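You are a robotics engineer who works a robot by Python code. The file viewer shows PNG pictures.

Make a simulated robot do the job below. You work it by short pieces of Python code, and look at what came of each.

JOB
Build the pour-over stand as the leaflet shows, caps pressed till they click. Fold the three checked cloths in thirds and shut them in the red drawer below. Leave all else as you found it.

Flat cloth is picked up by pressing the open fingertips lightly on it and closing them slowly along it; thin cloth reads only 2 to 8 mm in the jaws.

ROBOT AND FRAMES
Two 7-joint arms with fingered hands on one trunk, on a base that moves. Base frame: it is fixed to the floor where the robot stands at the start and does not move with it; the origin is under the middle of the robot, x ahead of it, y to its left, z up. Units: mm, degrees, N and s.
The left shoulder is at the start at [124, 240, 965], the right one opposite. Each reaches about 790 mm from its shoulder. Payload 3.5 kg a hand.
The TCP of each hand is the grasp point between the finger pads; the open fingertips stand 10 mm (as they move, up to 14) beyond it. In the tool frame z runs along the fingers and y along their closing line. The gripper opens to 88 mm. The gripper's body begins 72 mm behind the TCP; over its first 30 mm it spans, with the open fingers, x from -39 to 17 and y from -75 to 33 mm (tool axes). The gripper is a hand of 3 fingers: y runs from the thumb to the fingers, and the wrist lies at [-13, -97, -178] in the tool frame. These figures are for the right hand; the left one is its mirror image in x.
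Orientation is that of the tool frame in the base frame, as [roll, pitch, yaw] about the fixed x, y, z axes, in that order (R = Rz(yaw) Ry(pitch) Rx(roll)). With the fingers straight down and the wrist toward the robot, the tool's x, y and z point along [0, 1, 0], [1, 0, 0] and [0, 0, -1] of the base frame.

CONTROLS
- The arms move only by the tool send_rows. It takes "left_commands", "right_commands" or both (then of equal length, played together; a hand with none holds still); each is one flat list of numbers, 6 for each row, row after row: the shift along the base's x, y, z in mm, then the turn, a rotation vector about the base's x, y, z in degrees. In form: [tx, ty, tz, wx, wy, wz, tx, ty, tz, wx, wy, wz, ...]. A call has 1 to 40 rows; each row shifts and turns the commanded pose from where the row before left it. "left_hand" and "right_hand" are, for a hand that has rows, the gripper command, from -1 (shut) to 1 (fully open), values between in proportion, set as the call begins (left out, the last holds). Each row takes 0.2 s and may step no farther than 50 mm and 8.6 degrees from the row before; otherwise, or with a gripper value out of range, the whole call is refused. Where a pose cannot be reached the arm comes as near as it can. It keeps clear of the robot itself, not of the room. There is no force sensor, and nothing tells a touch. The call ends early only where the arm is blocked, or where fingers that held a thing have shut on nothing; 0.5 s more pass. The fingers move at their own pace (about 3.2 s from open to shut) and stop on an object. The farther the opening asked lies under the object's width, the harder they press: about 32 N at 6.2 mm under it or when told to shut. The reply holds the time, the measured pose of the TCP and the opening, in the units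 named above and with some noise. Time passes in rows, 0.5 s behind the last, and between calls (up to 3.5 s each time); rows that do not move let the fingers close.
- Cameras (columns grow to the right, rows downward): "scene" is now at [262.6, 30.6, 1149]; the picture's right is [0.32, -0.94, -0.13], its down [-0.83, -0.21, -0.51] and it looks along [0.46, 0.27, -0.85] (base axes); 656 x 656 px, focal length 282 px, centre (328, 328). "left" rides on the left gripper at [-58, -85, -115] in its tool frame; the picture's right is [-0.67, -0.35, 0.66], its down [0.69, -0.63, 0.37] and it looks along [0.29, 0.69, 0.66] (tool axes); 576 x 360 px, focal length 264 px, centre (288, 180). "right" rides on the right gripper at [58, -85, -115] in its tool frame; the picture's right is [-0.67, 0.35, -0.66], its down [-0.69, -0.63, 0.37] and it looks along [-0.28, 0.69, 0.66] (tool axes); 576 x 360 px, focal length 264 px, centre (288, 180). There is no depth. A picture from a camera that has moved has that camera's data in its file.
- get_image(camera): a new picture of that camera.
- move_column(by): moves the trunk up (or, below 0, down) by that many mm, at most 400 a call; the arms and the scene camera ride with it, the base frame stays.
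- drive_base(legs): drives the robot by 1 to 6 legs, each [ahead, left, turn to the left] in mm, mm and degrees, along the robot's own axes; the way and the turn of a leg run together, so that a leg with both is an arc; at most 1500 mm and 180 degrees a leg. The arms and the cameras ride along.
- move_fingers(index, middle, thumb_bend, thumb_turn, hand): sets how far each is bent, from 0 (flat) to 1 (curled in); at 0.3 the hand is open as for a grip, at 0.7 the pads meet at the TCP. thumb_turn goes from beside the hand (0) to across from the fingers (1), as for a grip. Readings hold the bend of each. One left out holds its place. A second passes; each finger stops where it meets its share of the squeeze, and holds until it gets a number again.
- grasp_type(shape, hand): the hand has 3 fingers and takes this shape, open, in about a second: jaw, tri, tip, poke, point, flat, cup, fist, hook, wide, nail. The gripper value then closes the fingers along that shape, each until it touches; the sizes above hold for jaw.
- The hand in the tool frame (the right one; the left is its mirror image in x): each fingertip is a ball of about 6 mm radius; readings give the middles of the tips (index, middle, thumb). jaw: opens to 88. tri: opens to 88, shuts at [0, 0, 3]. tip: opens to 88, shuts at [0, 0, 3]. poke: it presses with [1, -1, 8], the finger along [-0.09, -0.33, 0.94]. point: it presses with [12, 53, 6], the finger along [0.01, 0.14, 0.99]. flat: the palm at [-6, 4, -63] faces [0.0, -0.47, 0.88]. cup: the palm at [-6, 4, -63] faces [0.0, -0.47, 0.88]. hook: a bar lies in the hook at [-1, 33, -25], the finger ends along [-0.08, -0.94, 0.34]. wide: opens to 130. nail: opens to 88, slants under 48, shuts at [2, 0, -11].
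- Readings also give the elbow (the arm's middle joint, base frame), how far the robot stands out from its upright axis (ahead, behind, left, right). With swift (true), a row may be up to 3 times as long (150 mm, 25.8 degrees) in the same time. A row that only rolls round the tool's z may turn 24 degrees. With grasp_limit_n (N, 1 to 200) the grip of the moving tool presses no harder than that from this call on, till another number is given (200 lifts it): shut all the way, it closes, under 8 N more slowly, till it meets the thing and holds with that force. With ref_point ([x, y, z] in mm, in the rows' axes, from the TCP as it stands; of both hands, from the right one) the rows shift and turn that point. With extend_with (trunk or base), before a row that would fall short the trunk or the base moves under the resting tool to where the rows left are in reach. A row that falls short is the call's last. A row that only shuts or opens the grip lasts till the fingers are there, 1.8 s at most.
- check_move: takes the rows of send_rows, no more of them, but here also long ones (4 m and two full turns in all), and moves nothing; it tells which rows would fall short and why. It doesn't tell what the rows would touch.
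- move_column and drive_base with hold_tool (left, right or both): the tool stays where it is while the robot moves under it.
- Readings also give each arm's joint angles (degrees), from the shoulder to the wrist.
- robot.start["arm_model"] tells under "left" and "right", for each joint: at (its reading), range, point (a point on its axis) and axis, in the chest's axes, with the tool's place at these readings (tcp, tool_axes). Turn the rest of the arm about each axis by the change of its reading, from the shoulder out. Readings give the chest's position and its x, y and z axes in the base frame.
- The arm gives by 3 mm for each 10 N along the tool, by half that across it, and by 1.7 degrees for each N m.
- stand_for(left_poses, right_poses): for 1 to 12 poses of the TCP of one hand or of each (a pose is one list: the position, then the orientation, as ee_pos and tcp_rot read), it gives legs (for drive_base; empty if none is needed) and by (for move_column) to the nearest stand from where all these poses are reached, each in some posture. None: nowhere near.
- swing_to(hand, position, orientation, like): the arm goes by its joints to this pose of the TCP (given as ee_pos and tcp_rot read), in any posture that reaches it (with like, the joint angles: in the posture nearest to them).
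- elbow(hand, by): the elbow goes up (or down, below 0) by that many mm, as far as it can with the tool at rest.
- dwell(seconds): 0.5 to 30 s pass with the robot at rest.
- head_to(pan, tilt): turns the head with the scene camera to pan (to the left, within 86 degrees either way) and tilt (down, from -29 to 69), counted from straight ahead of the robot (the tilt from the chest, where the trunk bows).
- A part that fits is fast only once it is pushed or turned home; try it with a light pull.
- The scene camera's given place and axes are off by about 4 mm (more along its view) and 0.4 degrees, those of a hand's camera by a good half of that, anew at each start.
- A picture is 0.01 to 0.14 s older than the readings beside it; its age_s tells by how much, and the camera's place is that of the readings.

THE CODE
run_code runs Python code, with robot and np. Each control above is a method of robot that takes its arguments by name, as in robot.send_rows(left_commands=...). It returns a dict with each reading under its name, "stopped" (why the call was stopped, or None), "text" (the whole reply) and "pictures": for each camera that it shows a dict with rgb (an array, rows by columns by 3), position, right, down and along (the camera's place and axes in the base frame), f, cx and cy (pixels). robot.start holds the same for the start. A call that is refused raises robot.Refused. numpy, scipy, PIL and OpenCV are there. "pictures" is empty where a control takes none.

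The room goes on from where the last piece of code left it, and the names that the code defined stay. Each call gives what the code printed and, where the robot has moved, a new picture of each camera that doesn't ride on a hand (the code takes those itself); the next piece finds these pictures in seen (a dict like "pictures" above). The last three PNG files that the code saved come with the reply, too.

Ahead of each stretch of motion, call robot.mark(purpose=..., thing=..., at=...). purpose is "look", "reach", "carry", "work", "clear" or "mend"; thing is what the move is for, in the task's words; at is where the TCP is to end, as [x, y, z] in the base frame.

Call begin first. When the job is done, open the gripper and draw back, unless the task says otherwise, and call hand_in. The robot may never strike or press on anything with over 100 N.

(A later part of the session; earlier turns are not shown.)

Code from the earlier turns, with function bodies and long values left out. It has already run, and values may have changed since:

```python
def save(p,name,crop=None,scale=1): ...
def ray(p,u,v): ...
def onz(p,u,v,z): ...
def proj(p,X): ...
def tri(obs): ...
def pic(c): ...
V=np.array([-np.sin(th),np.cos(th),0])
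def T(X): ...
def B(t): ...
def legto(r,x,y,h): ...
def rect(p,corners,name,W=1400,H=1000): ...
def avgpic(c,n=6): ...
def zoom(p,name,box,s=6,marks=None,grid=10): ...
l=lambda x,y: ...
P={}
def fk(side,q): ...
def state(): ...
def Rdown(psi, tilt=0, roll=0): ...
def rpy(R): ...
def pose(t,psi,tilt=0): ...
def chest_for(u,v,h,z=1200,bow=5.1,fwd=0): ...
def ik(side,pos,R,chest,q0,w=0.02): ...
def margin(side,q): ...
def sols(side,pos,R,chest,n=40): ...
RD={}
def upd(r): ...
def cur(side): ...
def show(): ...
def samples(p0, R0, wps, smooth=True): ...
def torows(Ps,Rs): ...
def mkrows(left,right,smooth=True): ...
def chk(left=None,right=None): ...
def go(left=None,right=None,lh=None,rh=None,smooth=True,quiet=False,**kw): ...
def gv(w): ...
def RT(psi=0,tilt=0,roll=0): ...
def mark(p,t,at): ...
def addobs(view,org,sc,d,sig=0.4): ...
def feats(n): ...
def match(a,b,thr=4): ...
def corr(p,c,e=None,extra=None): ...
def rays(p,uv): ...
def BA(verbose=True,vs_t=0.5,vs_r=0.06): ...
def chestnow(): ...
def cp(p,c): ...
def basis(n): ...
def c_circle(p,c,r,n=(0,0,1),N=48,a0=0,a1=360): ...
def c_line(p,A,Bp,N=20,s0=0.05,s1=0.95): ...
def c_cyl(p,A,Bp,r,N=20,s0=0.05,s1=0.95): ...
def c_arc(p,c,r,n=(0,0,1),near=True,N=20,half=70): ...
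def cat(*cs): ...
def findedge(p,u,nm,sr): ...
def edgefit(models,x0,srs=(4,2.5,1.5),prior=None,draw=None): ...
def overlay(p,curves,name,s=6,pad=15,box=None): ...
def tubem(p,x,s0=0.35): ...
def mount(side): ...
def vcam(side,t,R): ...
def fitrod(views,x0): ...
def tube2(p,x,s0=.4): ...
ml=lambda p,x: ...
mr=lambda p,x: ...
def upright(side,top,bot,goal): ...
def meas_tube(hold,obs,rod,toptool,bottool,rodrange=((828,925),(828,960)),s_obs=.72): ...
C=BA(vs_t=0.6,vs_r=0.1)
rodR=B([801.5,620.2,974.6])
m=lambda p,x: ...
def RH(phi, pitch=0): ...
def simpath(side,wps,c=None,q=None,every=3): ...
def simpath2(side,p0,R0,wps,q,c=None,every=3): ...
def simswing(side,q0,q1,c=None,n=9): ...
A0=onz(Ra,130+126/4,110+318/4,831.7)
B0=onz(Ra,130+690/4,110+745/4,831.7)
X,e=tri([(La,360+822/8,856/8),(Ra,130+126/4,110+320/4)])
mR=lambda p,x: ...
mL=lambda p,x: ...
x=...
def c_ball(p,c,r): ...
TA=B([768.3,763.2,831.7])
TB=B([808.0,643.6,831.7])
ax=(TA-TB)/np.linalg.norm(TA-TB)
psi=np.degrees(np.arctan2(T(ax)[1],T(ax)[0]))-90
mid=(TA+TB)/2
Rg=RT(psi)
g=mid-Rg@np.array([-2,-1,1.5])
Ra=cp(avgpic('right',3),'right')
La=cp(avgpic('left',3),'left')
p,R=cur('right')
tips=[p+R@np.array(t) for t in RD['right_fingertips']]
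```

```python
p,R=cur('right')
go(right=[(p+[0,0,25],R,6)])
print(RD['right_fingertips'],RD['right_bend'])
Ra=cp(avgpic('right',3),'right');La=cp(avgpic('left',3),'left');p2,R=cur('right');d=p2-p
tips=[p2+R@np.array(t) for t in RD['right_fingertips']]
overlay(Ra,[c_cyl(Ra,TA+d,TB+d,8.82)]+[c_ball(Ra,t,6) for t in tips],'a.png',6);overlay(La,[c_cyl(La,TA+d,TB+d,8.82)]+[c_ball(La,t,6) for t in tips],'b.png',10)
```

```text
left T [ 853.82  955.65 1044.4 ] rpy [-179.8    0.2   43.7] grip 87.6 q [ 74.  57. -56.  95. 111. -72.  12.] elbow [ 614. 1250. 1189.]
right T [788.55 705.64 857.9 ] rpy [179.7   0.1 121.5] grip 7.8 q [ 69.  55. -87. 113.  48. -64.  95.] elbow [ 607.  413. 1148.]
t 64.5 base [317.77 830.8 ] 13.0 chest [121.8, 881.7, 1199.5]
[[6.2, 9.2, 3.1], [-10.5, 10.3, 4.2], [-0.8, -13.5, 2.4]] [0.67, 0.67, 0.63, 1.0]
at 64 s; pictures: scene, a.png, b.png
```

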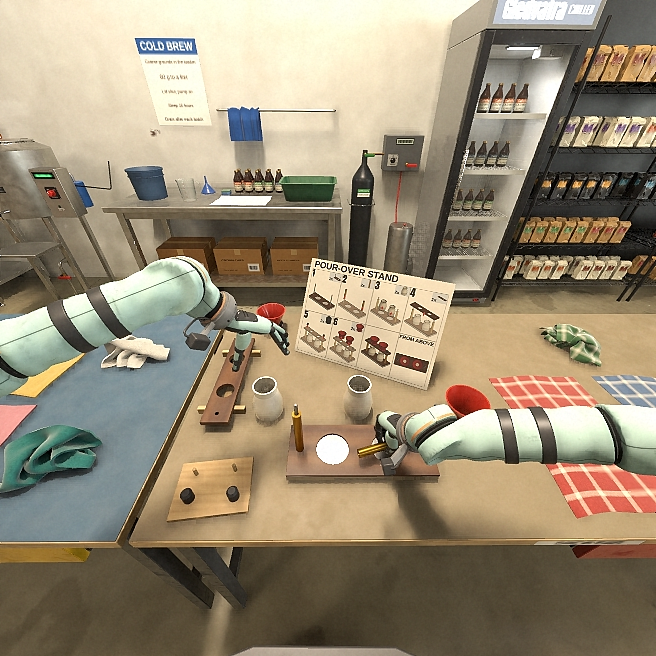

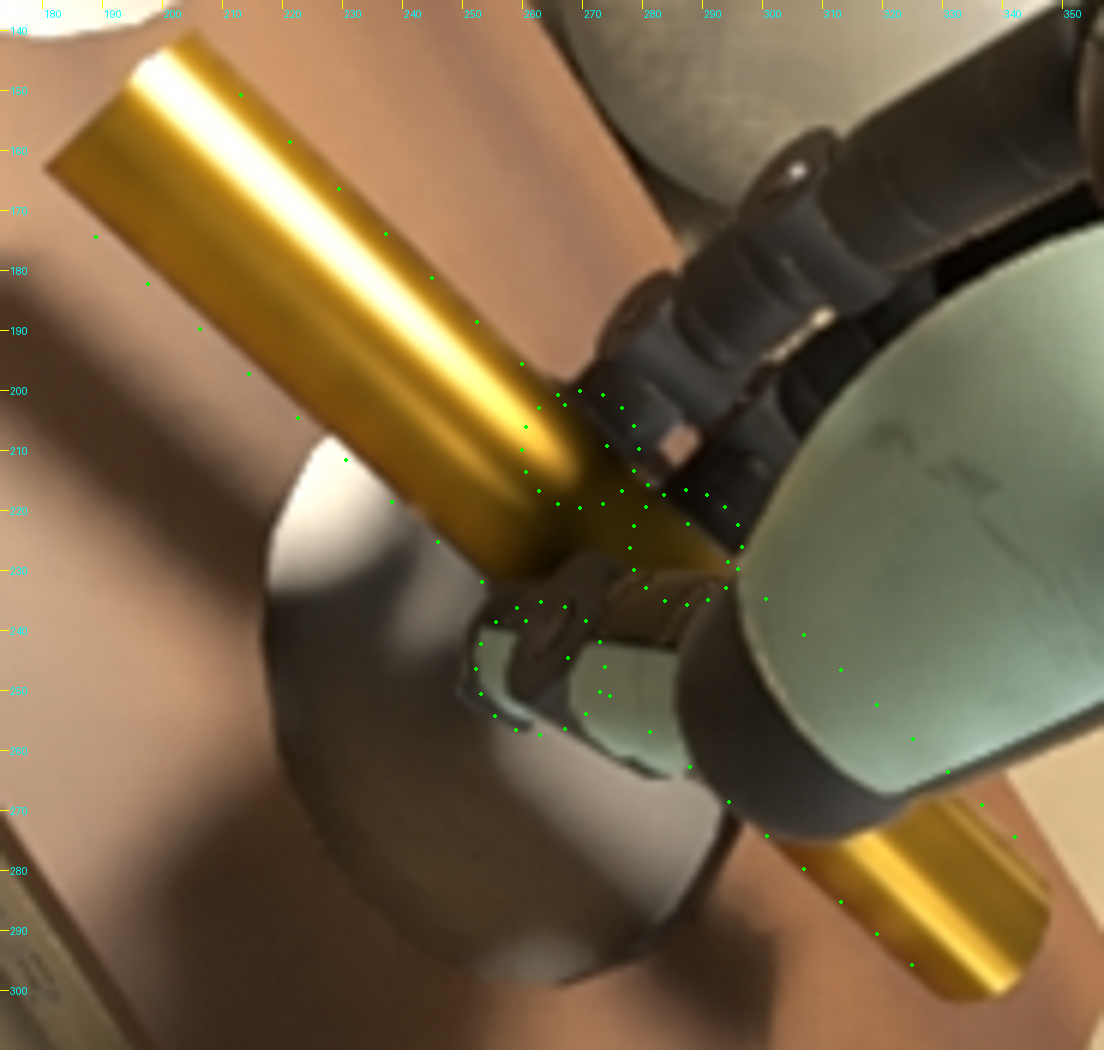

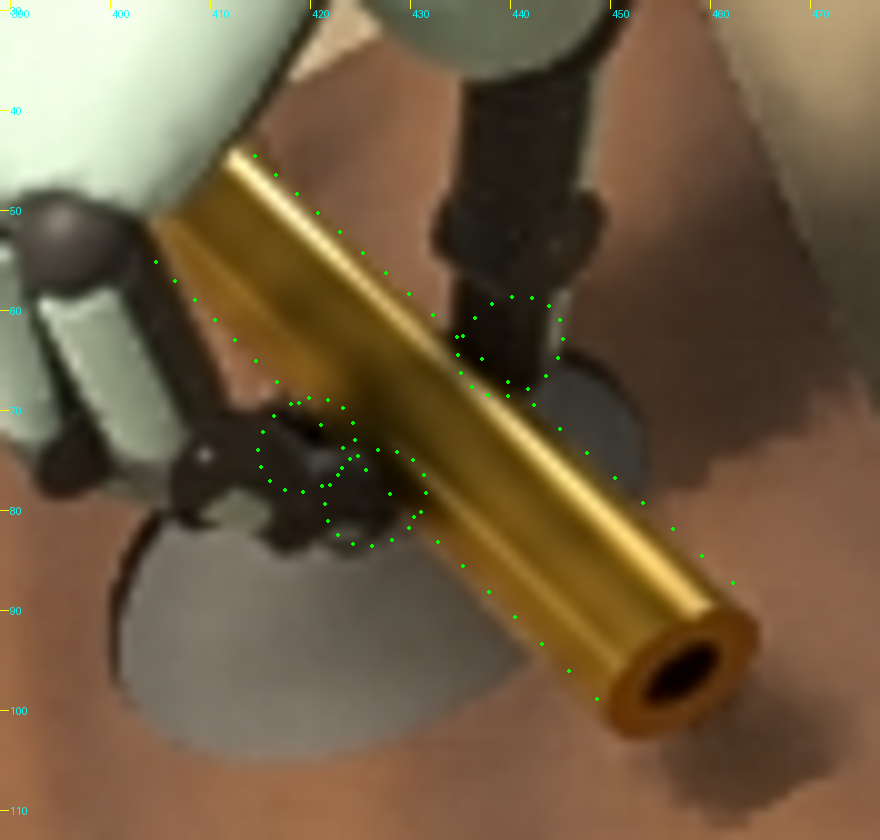

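```python
p,R=cur('right');ttop=R.T@(TA+d-p);tbot=R.T@(TB+d-p);print(ttop,tbot)
Rh=RH(82);g=rodR+[0,0,16]-Rh@tbot
mark("carry","right brass tube",g)
wr=[(p+[0,0,150],R,16),(B([797,690,g[2]+3]),Rh,20,5.5),(g,Rh,12)]
chk(right=wr)
go(right=wr,left=[('wait',20),(B([830,805,1055]),RT(-70),15)])
print(RD['right_fingertips'],RD['right_bend'])
Ra=cp(avgpic('right',3),'right');La=cp(avgpic('left',3),'left');Sa=cp(avgpic('scene',4),'scene');p,R=cur('right')
A_,B_=p+R@ttop,p+R@tbot
zoom(Ra,'a.png',(130,90,450,360),4,marks=c_cyl(Ra,A_,B_,8.82)[0]);zoom(La,'b.png',(250,0,450,160),6,marks=np.r_[c_cyl(La,A_,B_,8.82)[0],[proj(La,rodR)]]);zoom(Sa,'c.png',(390,310,490,460),8,marks=np.r_[c_cyl(Sa,A_,B_,8.82)[0],[proj(Sa,rodR)]])
```

```text
[61.19 -0.95  1.19] [-64.83  -1.03   1.41]
33 every row is in reach
right fingertips at the last pose, as now bent (base frame): [[650.0, 787.0, 1062.0], [651.0, 789.0, 1046.0], [628.0, 784.0, 1056.0]]
left T [ 829.15  805.95 1055.6 ] rpy [-179.9   -0.2   33.4] grip 87.6 q [ 83.  38. -60.  89. 107. -73.  17.] elbow [ 666. 1151. 1192.]
right T [ 801.74  618.48 1055.7 ] rpy [  89.1  -89.9 -173.8] grip 7.8 q [ 25.  77. -41. 112.  41.  19. 109.] elbow [ 447.  309. 1129.]
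t 72.6 base [317.77 830.8 ] 13.0 chest [121.8, 880.3, 1198.7]
[[6.2, 9.2, 3.1], [-10.5, 10.3, 4.2], [-0.8, -13.5, 2.4]] [0.68, 0.66, 0.63, 1.0]
at 73 s; pictures: scene, a.png, b.png, c.png
```

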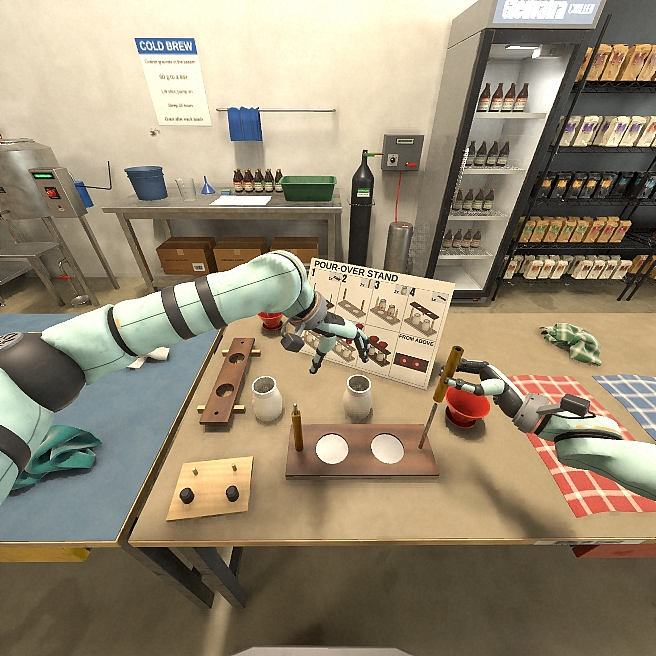

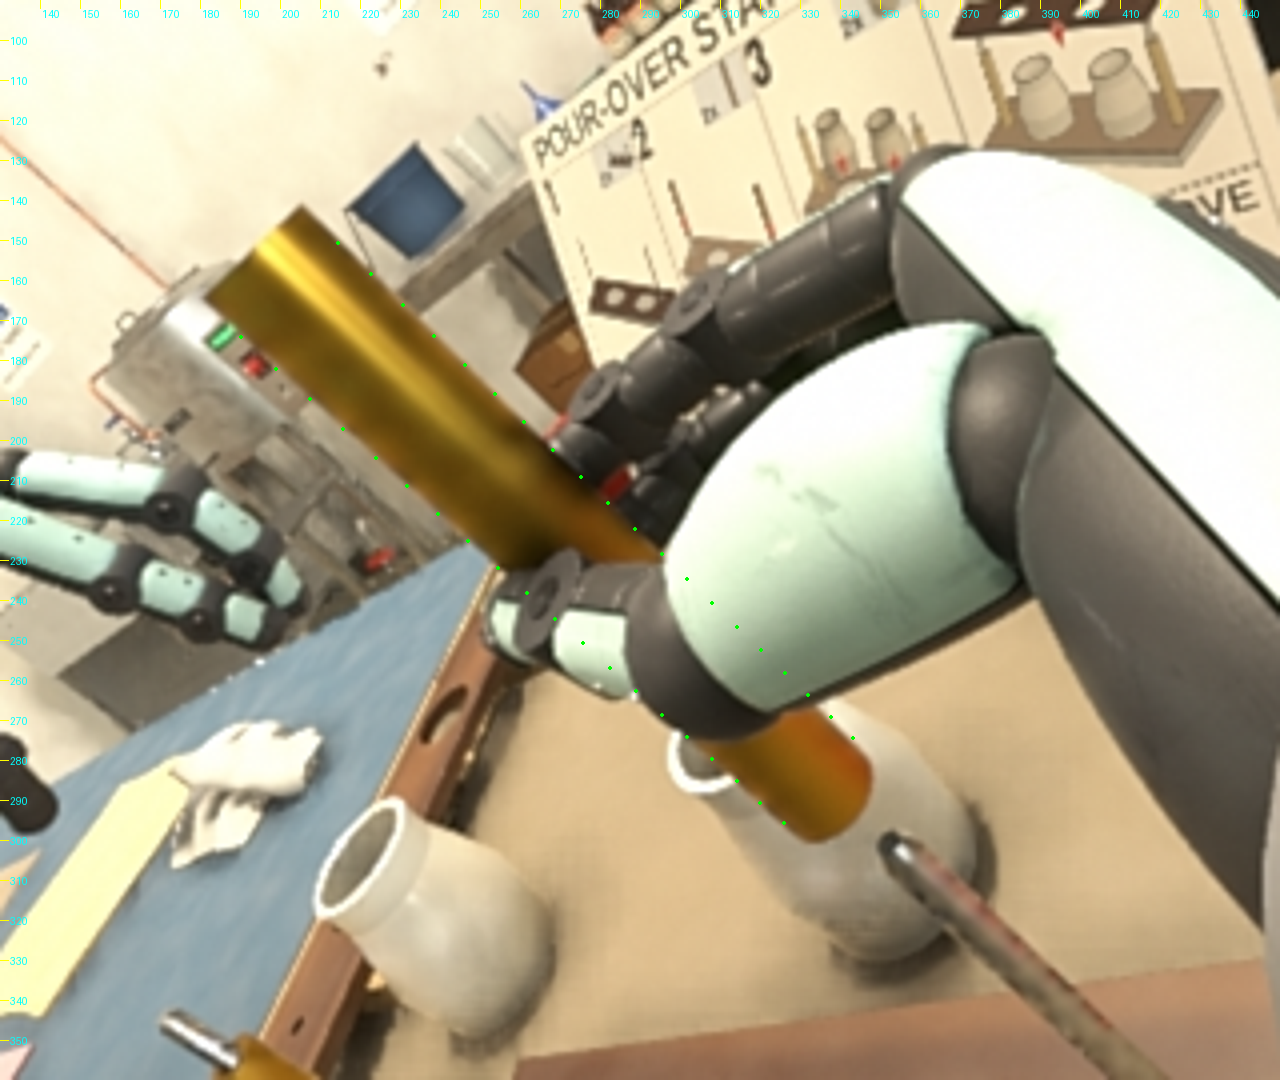

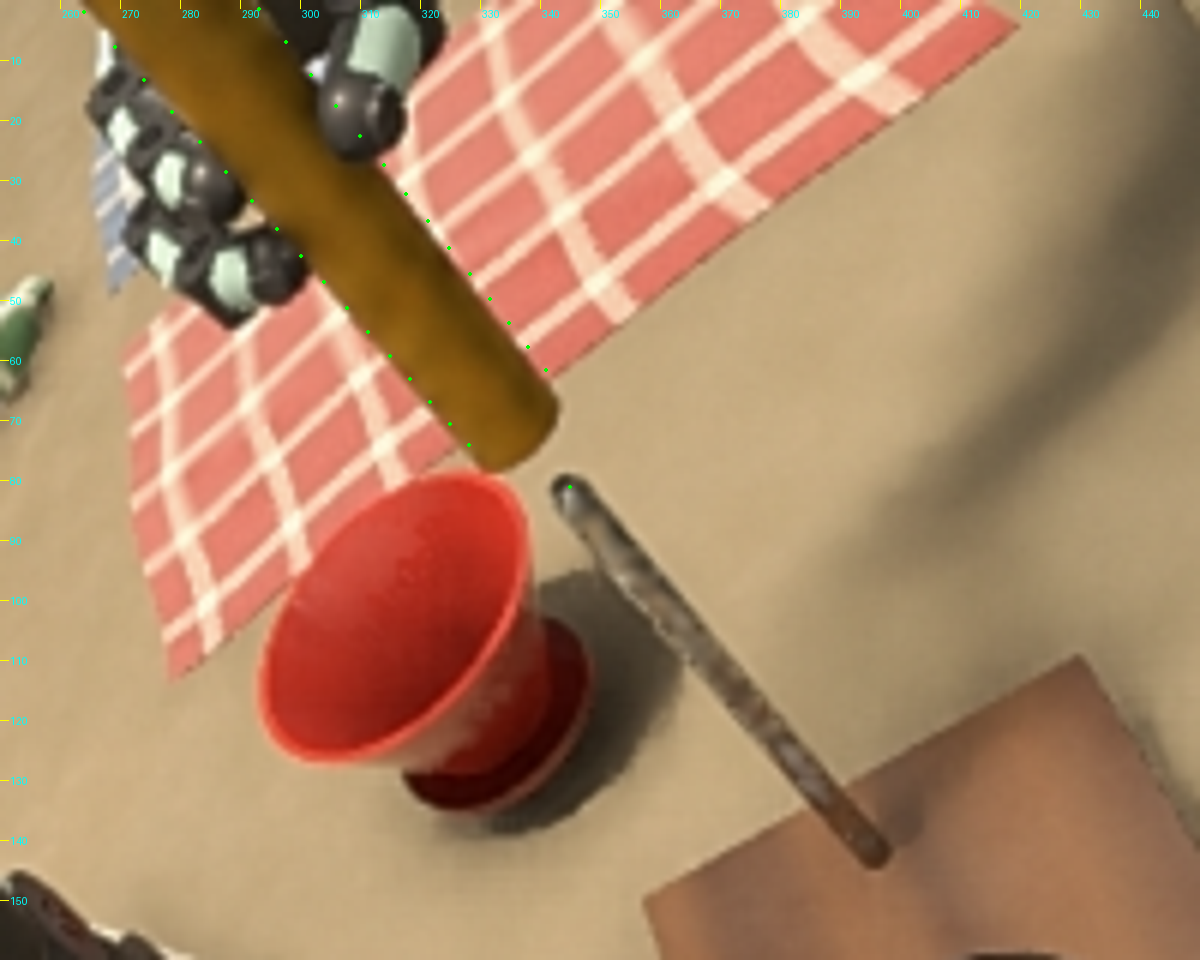

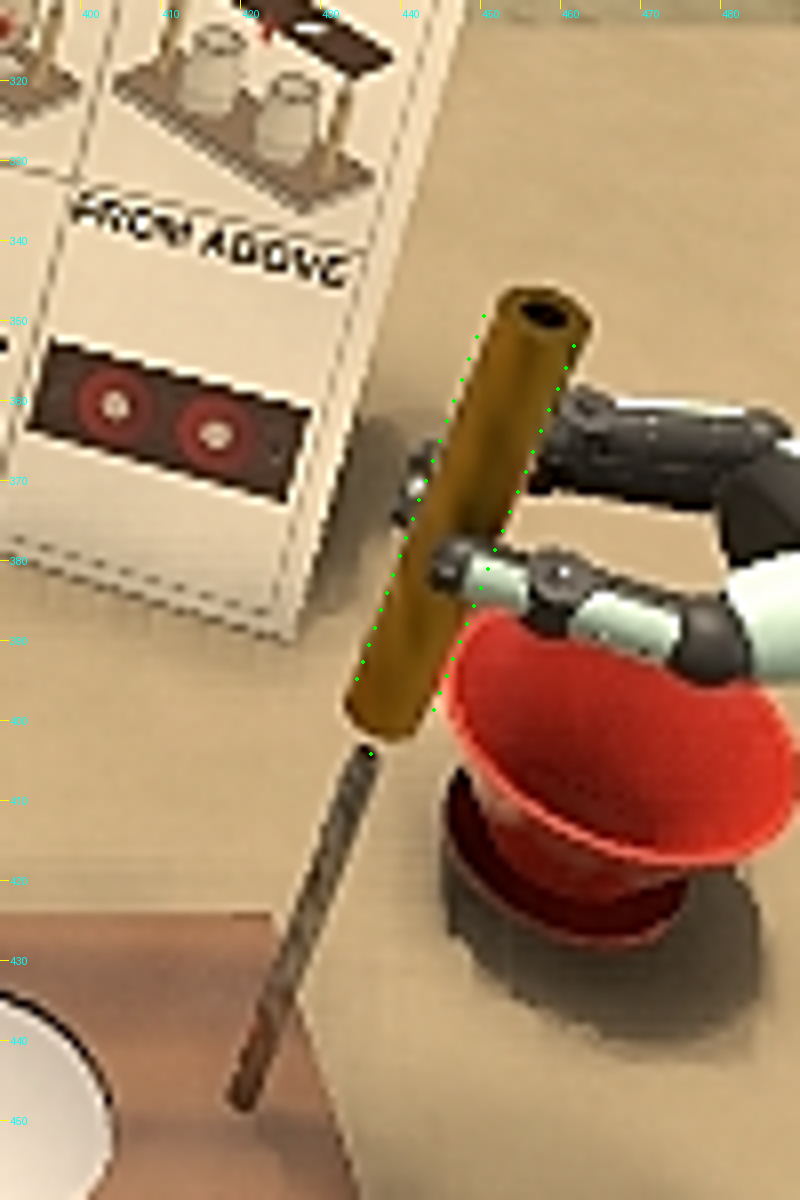

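```python
def sh(c,d): return c[0]+d,c[1]
def meas_side(rod,A_,B_,zr=(900,960),n=3):
    Ra=cp(avgpic('right',n),'right');La=cp(avgpic('left',n),'left');Sa=cp(avgpic('scene',n),'scene')
    cy=lambda p,x,a,b,N=14:c_cyl(p,x[:3],x[3:6],8.82,N,a,b);arc=lambda p,x:c_arc(p,x[3:6],8.82,x[:3]-x[3:6],N=12)
    rd=lambda p,a,b:c_cyl(p,[*rod[:2],a],[*rod[:2],b],3.9,20)
    mR=lambda p,x:sh(cat(cy(p,x,.03,.35),cy(p,x,.88,.98,6),arc(p,x),rd(p,*zr)),x[6:8])
    mL=lambda p,x:sh(cat(cy(p,x,.66,.98),arc(p,x),rd(p,*zr)),x[8:10])
    mS=lambda p,x:sh(cat(cy(p,x,.04,.25),cy(p,x,.72,.98),c_circle(p,x[:3],4.4,x[:3]-x[3:6],8),arc(p,x),rd(p,*zr)),x[10:12])
    M=[(Ra,mR),(La,mL),(Sa,mS)]
    x=edgefit(M,[*A_,*B_,0,0,0,0,0,0],srs=(3,2,1.5,1.5),prior=lambda x:np.r_[x[6:]/1.0,(np.linalg.norm(x[:3]-x[3:6])-125)/1.5])
    ax=x[:3]-x[3:6];print('top',T(x[:3]),'off',T(x[3:6]-rod),'len',np.linalg.norm(ax),'tilt',np.degrees(T(ax)[:2]/ax[2]),'px',x[6:],edgefit.med,edgefit.sd[:6])
    for (c,m),nm in zip(M,'abc'): overlay(c,[m(c,x)],nm+'.png',6)
    return x
x=meas_side(rodR,A_+B([0,-3,0]),B_+B([0,2,0]))
```

```text
top [ 799.54  617.8  1116.16] off [-0.25  0.44 12.16] len 129.44319596753925 tilt [-0.76 -1.26] px [-6.34 -5.74 -3.56 -2.64  0.13 -1.38] 0.12307069177318322 [0.1  0.12 1.41 0.07 0.11 1.84]
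at 73 s; pictures: a.png, b.png, c.png
```

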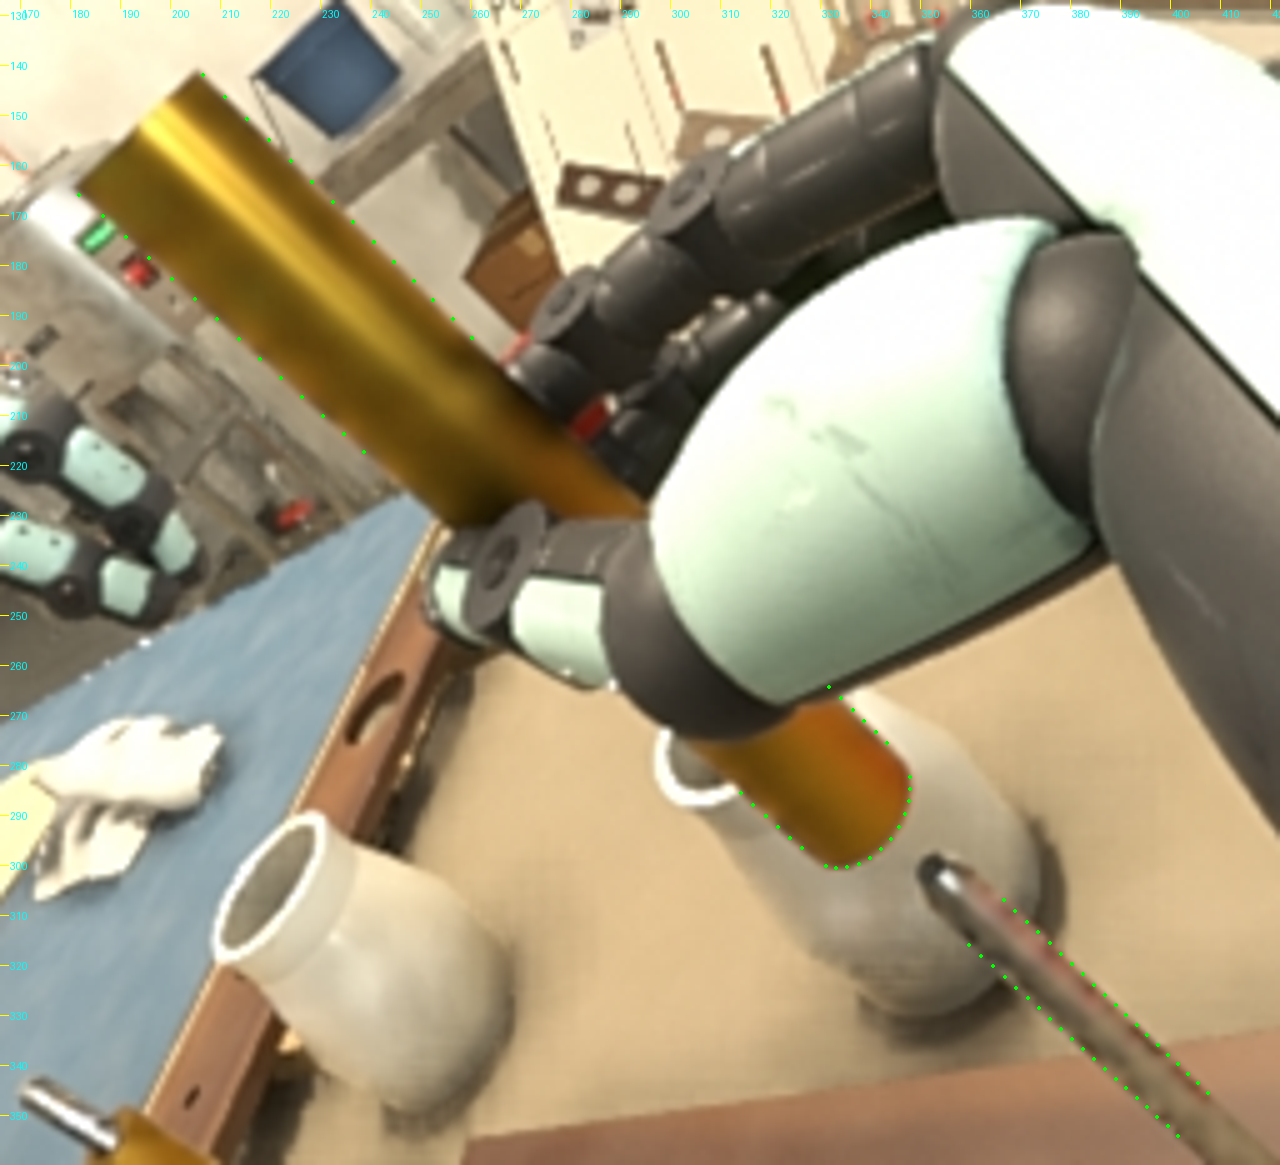

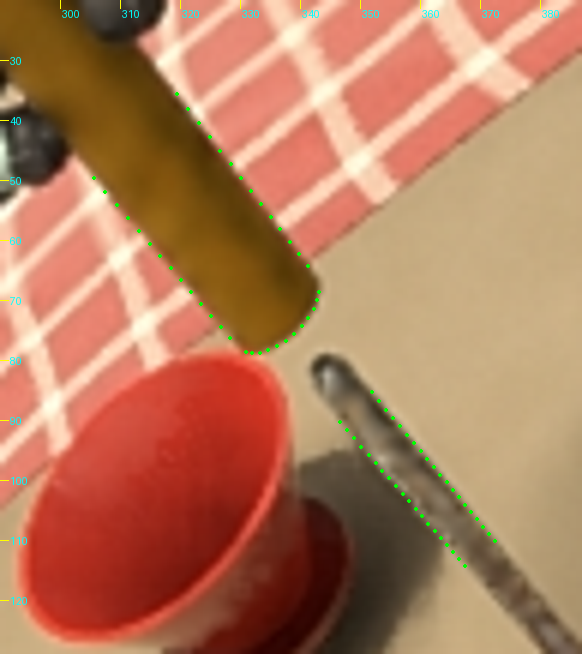

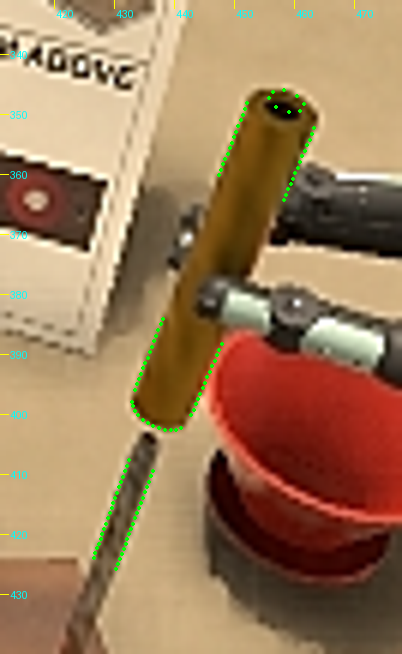

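```python
top,bot=x[:3]+[0,0,2],x[3:6]+[0,0,4]
g,Rg=upright('right',top,bot,rodR+[0,0,6])
w=[(g,Rg,5,1),('wait',1),(g-[0,0,12],Rg,3),(g-[0,0,28],Rg,5)]
simpath('right',w+[(g-[0,0,158],Rg,15)],every=3);chk(right=w+[(g-[0,0,158],Rg,15)])
p0,R0=cur('right');ttop,tbot=R0.T@(top-p0),R0.T@(bot-p0)
mark("work","right brass tube",g-[0,0,158])
go(right=w)
p,R=cur('right');x=meas_side(rodR,p+R@ttop,p+R@tbot,zr=(880,935))
```

```text
0 [ 802.  618. 1056.] [ 26.  77. -42. 111.  40.  19. 110.] 0.0 elb [ 449.  308. 1126.] wr [ 682.  455. 1043.]
3 [ 803.  619. 1046.] [ 27.  76. -43. 111.  40.  18. 110.] 0.0 elb [ 452.  309. 1125.] wr [ 683.  456. 1038.]
6 [ 803.  619. 1040.] [ 27.  76. -44. 110.  39.  19. 110.] 0.0 elb [ 452.  310. 1121.] wr [ 683.  456. 1032.]
9 [ 803.  619. 1030.] [ 26.  75. -44. 109.  38.  20. 109.] 0.0 elb [ 453.  312. 1116.] wr [ 683.  456. 1022.]
12 [ 803.  619. 1018.] [ 26.  74. -45. 107.  37.  21. 108.] 0.0 elb [ 453.  314. 1109.] wr [ 683.  456. 1010.]
15 [803. 619. 974.] [ 25.  69. -49. 101.  33.  26. 106.] 0.0 elb [ 457.  324. 1085.] wr [683. 456. 967.]
18 [803. 619. 931.] [ 25.  64. -52.  94.  28.  31. 104.] 0.0 elb [ 461.  337. 1062.] wr [683. 456. 923.]
21 [803. 619. 888.] [ 26.  59. -55.  86.  24.  37. 102.] 0.0 elb [ 467.  353. 1040.] wr [683. 456. 880.]
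21 every row is in reach
right fingertips at the last pose, as now bent (base frame): [[651.0, 789.0, 894.0], [652.0, 790.0, 878.0], [629.0, 786.0, 888.0]]
left T [ 829.45  806.39 1055.1 ] rpy [-179.9   -0.2   33.4] grip 87.6 q [ 83.  38. -60.  89. 107. -73.  17.] elbow [ 666. 1151. 1192.]
right T [ 803.53  619.09 1017.9 ] rpy [-164.1  -88.5   79.4] grip 7.6 q [ 25.  74. -45. 108.  37.  21. 108.] elbow [ 451.  315. 1112.]
t 75.7 base [317.77 830.8 ] 13.0 chest [122.0, 880.2, 1198.7]
top [ 802.12  619.77 1076.34] off [  0.6   -0.24 -28.45] len 130.19013726244572 tilt [ 0.01 -0.08] px [-8.67 -8.16 -4.22 -3.76  0.39 -1.88] 0.13039976938944514 [0.11 0.16 1.68 0.08 0.11 2.04]
at 76 s; pictures: scene, a.png, b.png, c.png
```

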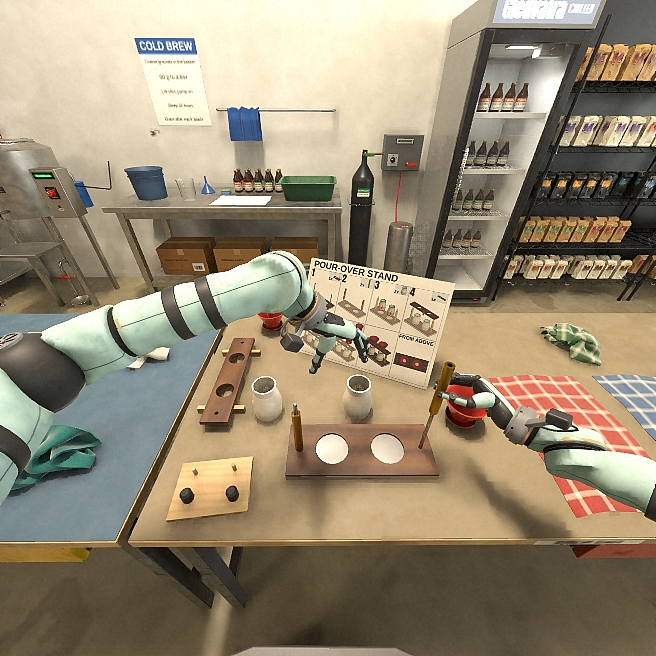

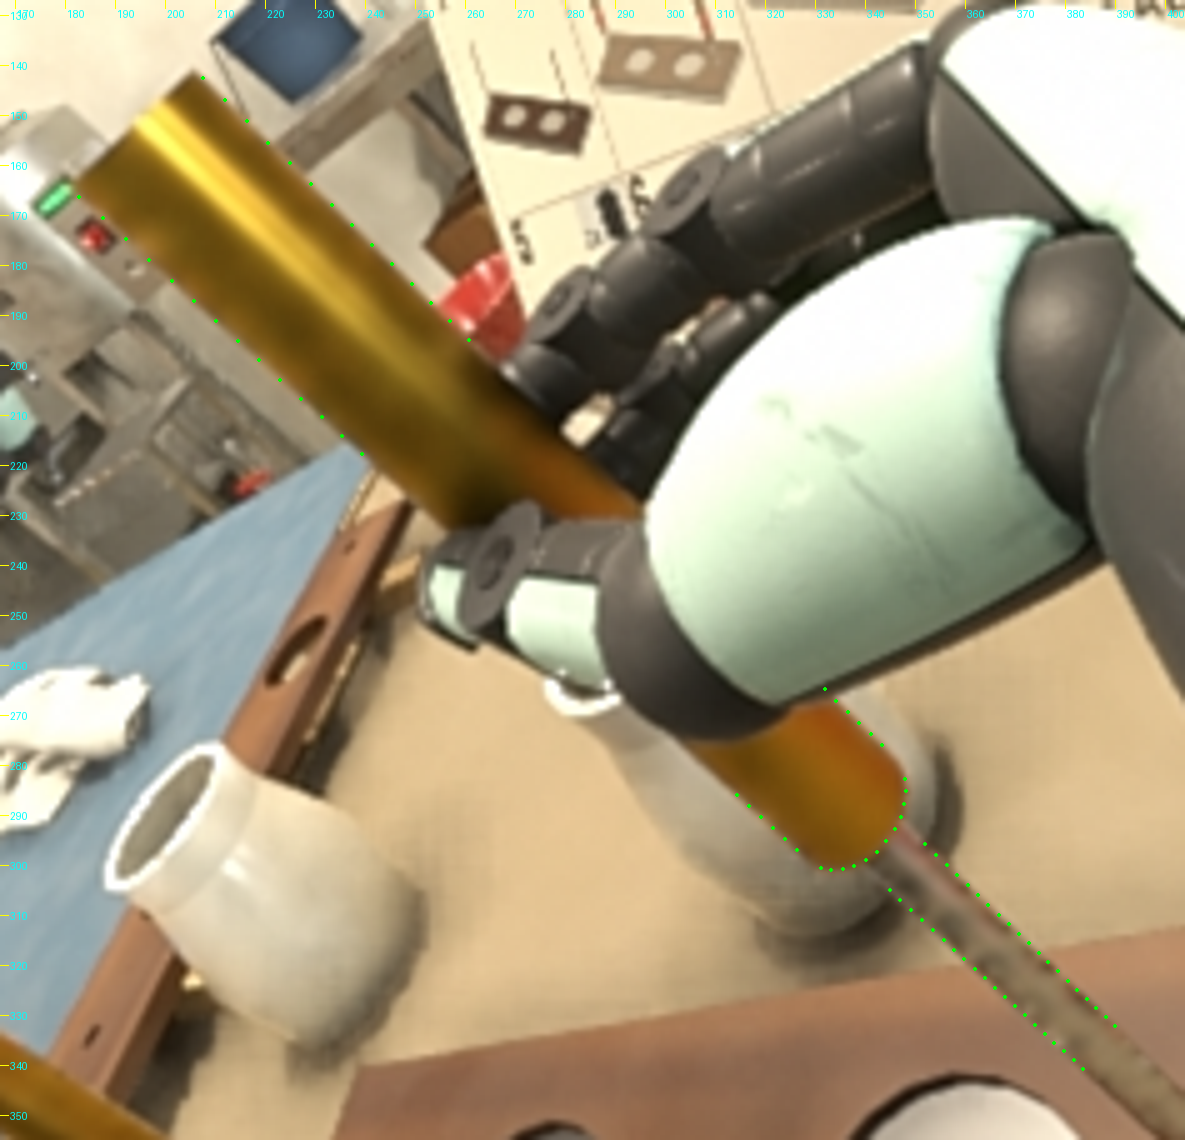

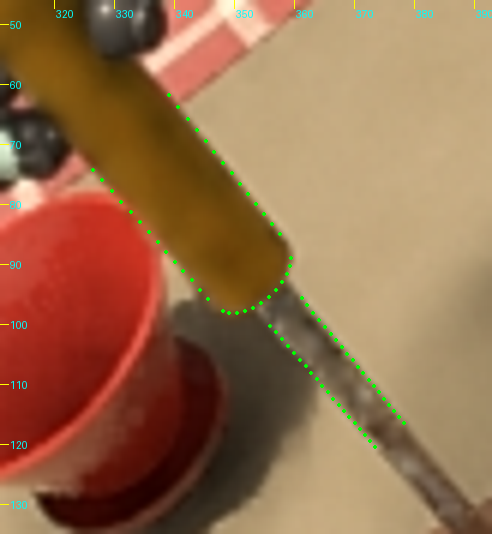

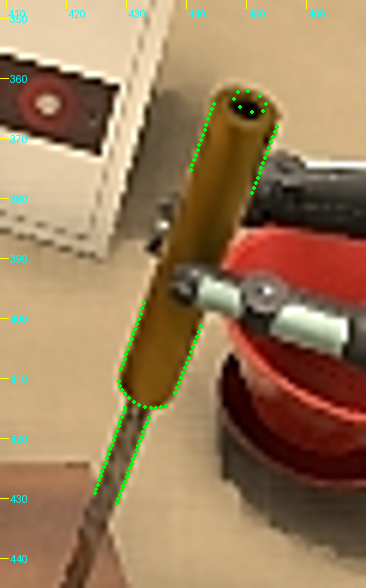

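```python
p,R=cur('right')
go(right=[(p+B([-.4,.2,-118]),R,15),(p+B([-.4,.2,-130]),R,4)],quiet=True)
mark("clear","right brass tube",p)
go(right=[('wait',3)],rh=gv(50),smooth=False)
La=cp(avgpic('left',3),'left');Sa=cp(avgpic('scene',3),'scene')
zoom(La,'b.png',(250,20,576,360),4)
# jug profile
c6=C['R6'];j=P['jug1']
zoom(c6,'a.png',(140,20,240,120),10,marks=np.concatenate([c_arc(c6,j+[0,0,-dz],26,half=20,N=3)[0] for dz in range(0,40,5)]))
```

```text
left T [ 829.    806.19 1055.5 ] rpy [-179.9   -0.2   33.4] grip 87.6 q [ 83.  38. -60.  89. 107. -73.  17.] elbow [ 666. 1151. 1192.]
right T [802.46 619.34 887.6 ] rpy [-164.2  -88.5   79.5] grip 49.9 q [ 25.  60. -55.  87.  24.  38. 101.] elbow [ 466.  353. 1043.]
t 80.5 base [317.77 830.8 ] 13.0 chest [121.7, 880.4, 1198.7]
at 81 s; pictures: scene, b.png, a.png
```

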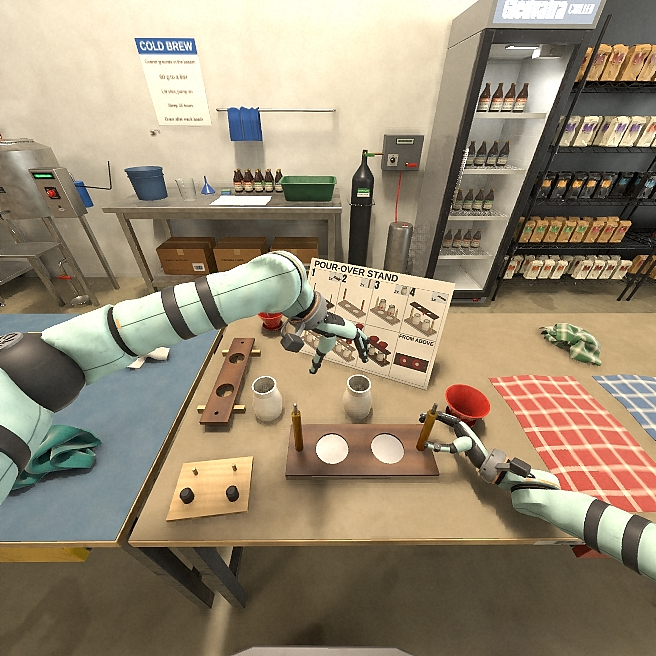

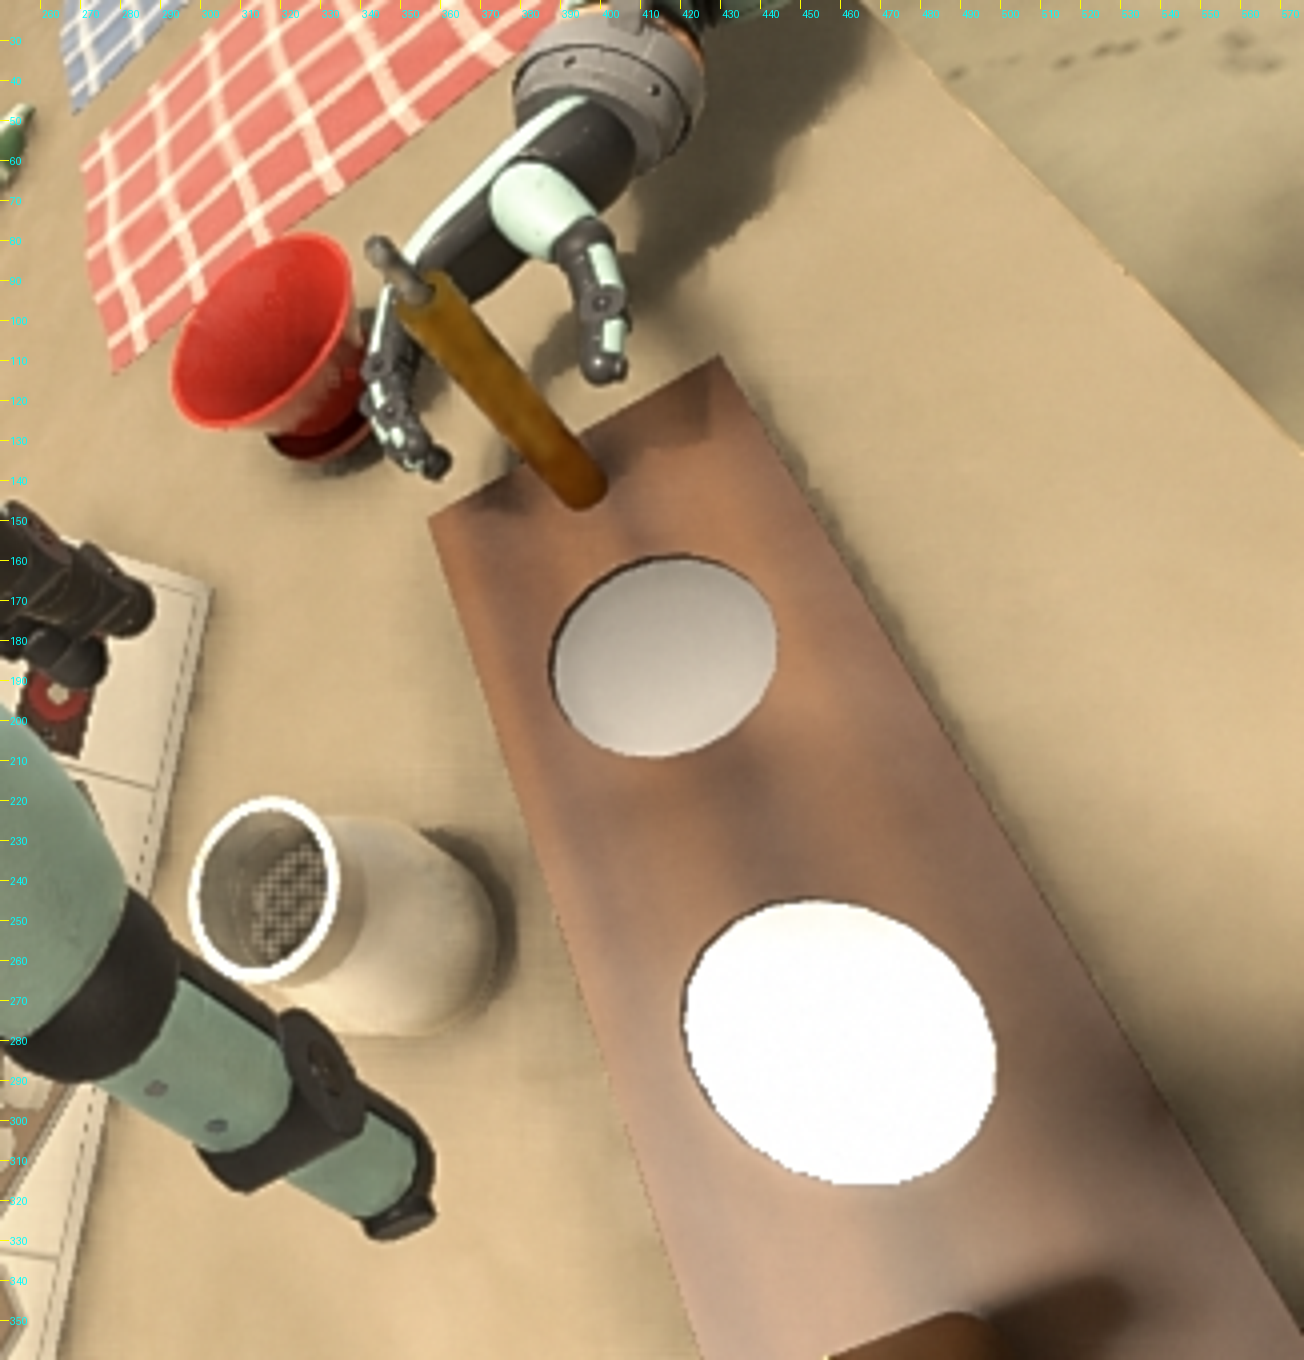

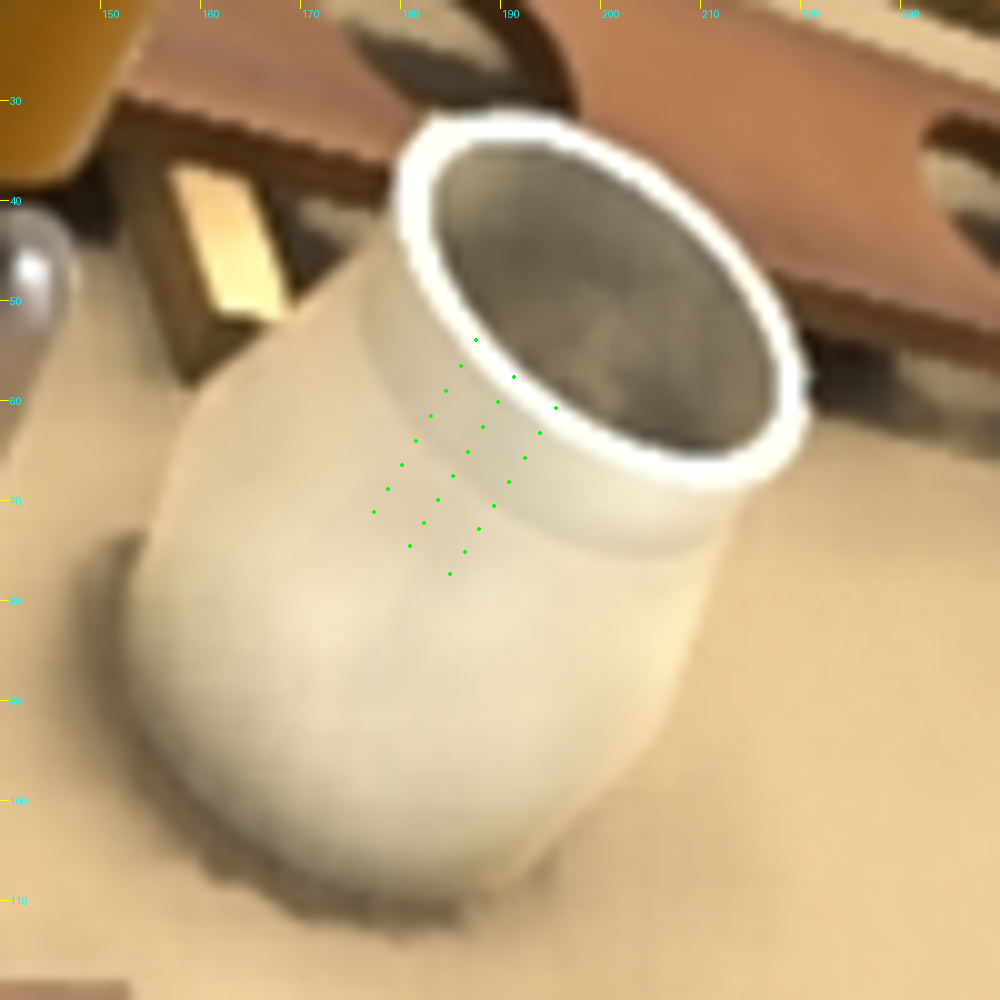

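```python
REC={}
for nm,v0 in[('L',817),('R',693)]:
    x=edgefit([(La,lambda p,x:c_circle(p,[x[0],x[1],822.8],x[2]))],[*B([801,v0,823])[:2],36.5],srs=(3,2,1.5));print(nm,T([x[0],x[1],0]),x[2]*2);REC[nm]=np.array([x[0],x[1],822.8])
x=edgefit([(La,lambda p,x:c_circle(p,[x[0],x[1],898],x[2]))],[*P['jug2'][:2],26],srs=(2,1.5));print('jug2',T([x[0],x[1],0]),x[2]*2)
p,R=cur('right');J1=B([916.5,981.7,898]);J2=B([923,752.3,898])
wl=[(B([900,950,1030]),RT(-40),35),(J1+[0,0,55],RT(-30),25)]
wr=[(p+[0,0,120]-R[:,2]*25,R,35),(B([830,660,1060]),RT(15),30),(B([900,720,1010]),RT(15),25)]
chk(left=wl,right=wr);simpath('right',wr)
mark("reach","left jug",J1-[0,0,10])
go(left=wl,right=wr,rh=gv(80))
La=cp(avgpic('left',3),'left');Ra=cp(avgpic('right',3),'right')
x=edgefit([(La,lambda p,x:c_circle(p,[x[0],x[1],898],x[2]))],[*J1[:2],26],srs=(3,1.5));print('jug1',T([x[0],x[1],0]),x[2]*2)
overlay(La,[c_circle(La,[x[0],x[1],898],x[2])],'a.png',4,60)
x2=edgefit([(Ra,lambda p,x:c_circle(p,[x[0],x[1],898],x[2]))],[*J2[:2],26],srs=(3,1.5));print('jug2',T([x2[0],x2[1],0]),x2[2]*2)
overlay(Ra,[c_circle(Ra,[x2[0],x2[1],898],x2[2])],'b.png',4,60)
```

```text
L [800.95 816.84   0.  ] 71.86236283447774
R [801.95 693.4    0.  ] 70.34676056175317
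jug2 [923.06 752.36   0.  ] 53.977510312965684
21 every row is in reach
left fingertips at the last pose, as now bent (base frame): [[716.0, 1145.0, 951.0], [721.0, 1158.0, 949.0], [622.0, 1179.0, 952.0]]
right fingertips at the last pose, as now bent (base frame): [[739.0, 925.0, 1007.0], [746.0, 912.0, 1007.0], [686.0, 890.0, 1007.0]]
0 [802. 619. 888.] [ 26.  59. -56.  86.  24.  38. 102.] 0.0 elb [ 468.  352. 1041.] wr [682. 456. 880.]
3 [800. 601. 978.] [ 26.  72. -50. 101.  32.  30. 106.] 0.0 elb [ 453.  317. 1100.] wr [680. 438. 971.]
6 [ 804.  605. 1017.] [ 38.  83. -57. 109.  30.  17. 115.] 0.0 elb [ 466.  306. 1166.] wr [ 693.  439. 1050.]
9 [ 812.  622. 1030.] [ 81.  88. -97. 114.  19.   4. 129.] 0.0 elb [ 504.  325. 1256.] wr [ 712.  472. 1122.]
12 [ 820.  638. 1043.] [ 125.   74. -140.  115.   23.   -4.  131.] 0.0 elb [ 546.  393. 1363.] wr [ 727.  526. 1184.]
15 [ 827.  655. 1056.] [ 138.   58. -146.  114.   73.  -17.   89.] 0.0 elb [ 564.  468. 1418.] wr [ 737.  597. 1228.]
18 [ 858.  684. 1040.] [ 134.   47. -143.  106.   81.  -21.   86.] 0.0 elb [ 596.  521. 1412.] wr [ 768.  647. 1218.]
21 [ 900.  720. 1010.] [ 127.   37. -140.   93.   90.  -20.   79.] 0.0 elb [ 630.  560. 1376.] wr [ 810.  683. 1188.]
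left T [916.73 981.57 953.  ] rpy [-179.9    0.    72.6] grip 87.6 q [ 69.  51. -63.  86.  83. -61.  38.] elbow [ 622. 1232. 1153.]
right T [ 900.85  720.06 1009.8 ] rpy [180.   -0.2 118.2] grip 80.5 q [ 118.   46. -125.   94.   85.  -34.   80.] elbow [ 635.  515. 1350.]
t 86.0 base [317.77 830.8 ] 13.0 chest [121.8, 882.1, 1200.1]
jug1 [918.8  981.35   0.  ] 50.51265152889122
jug2 [924.27 751.91   0.  ] 49.92915270508147
at 86 s; pictures: scene, a.png, b.png
```

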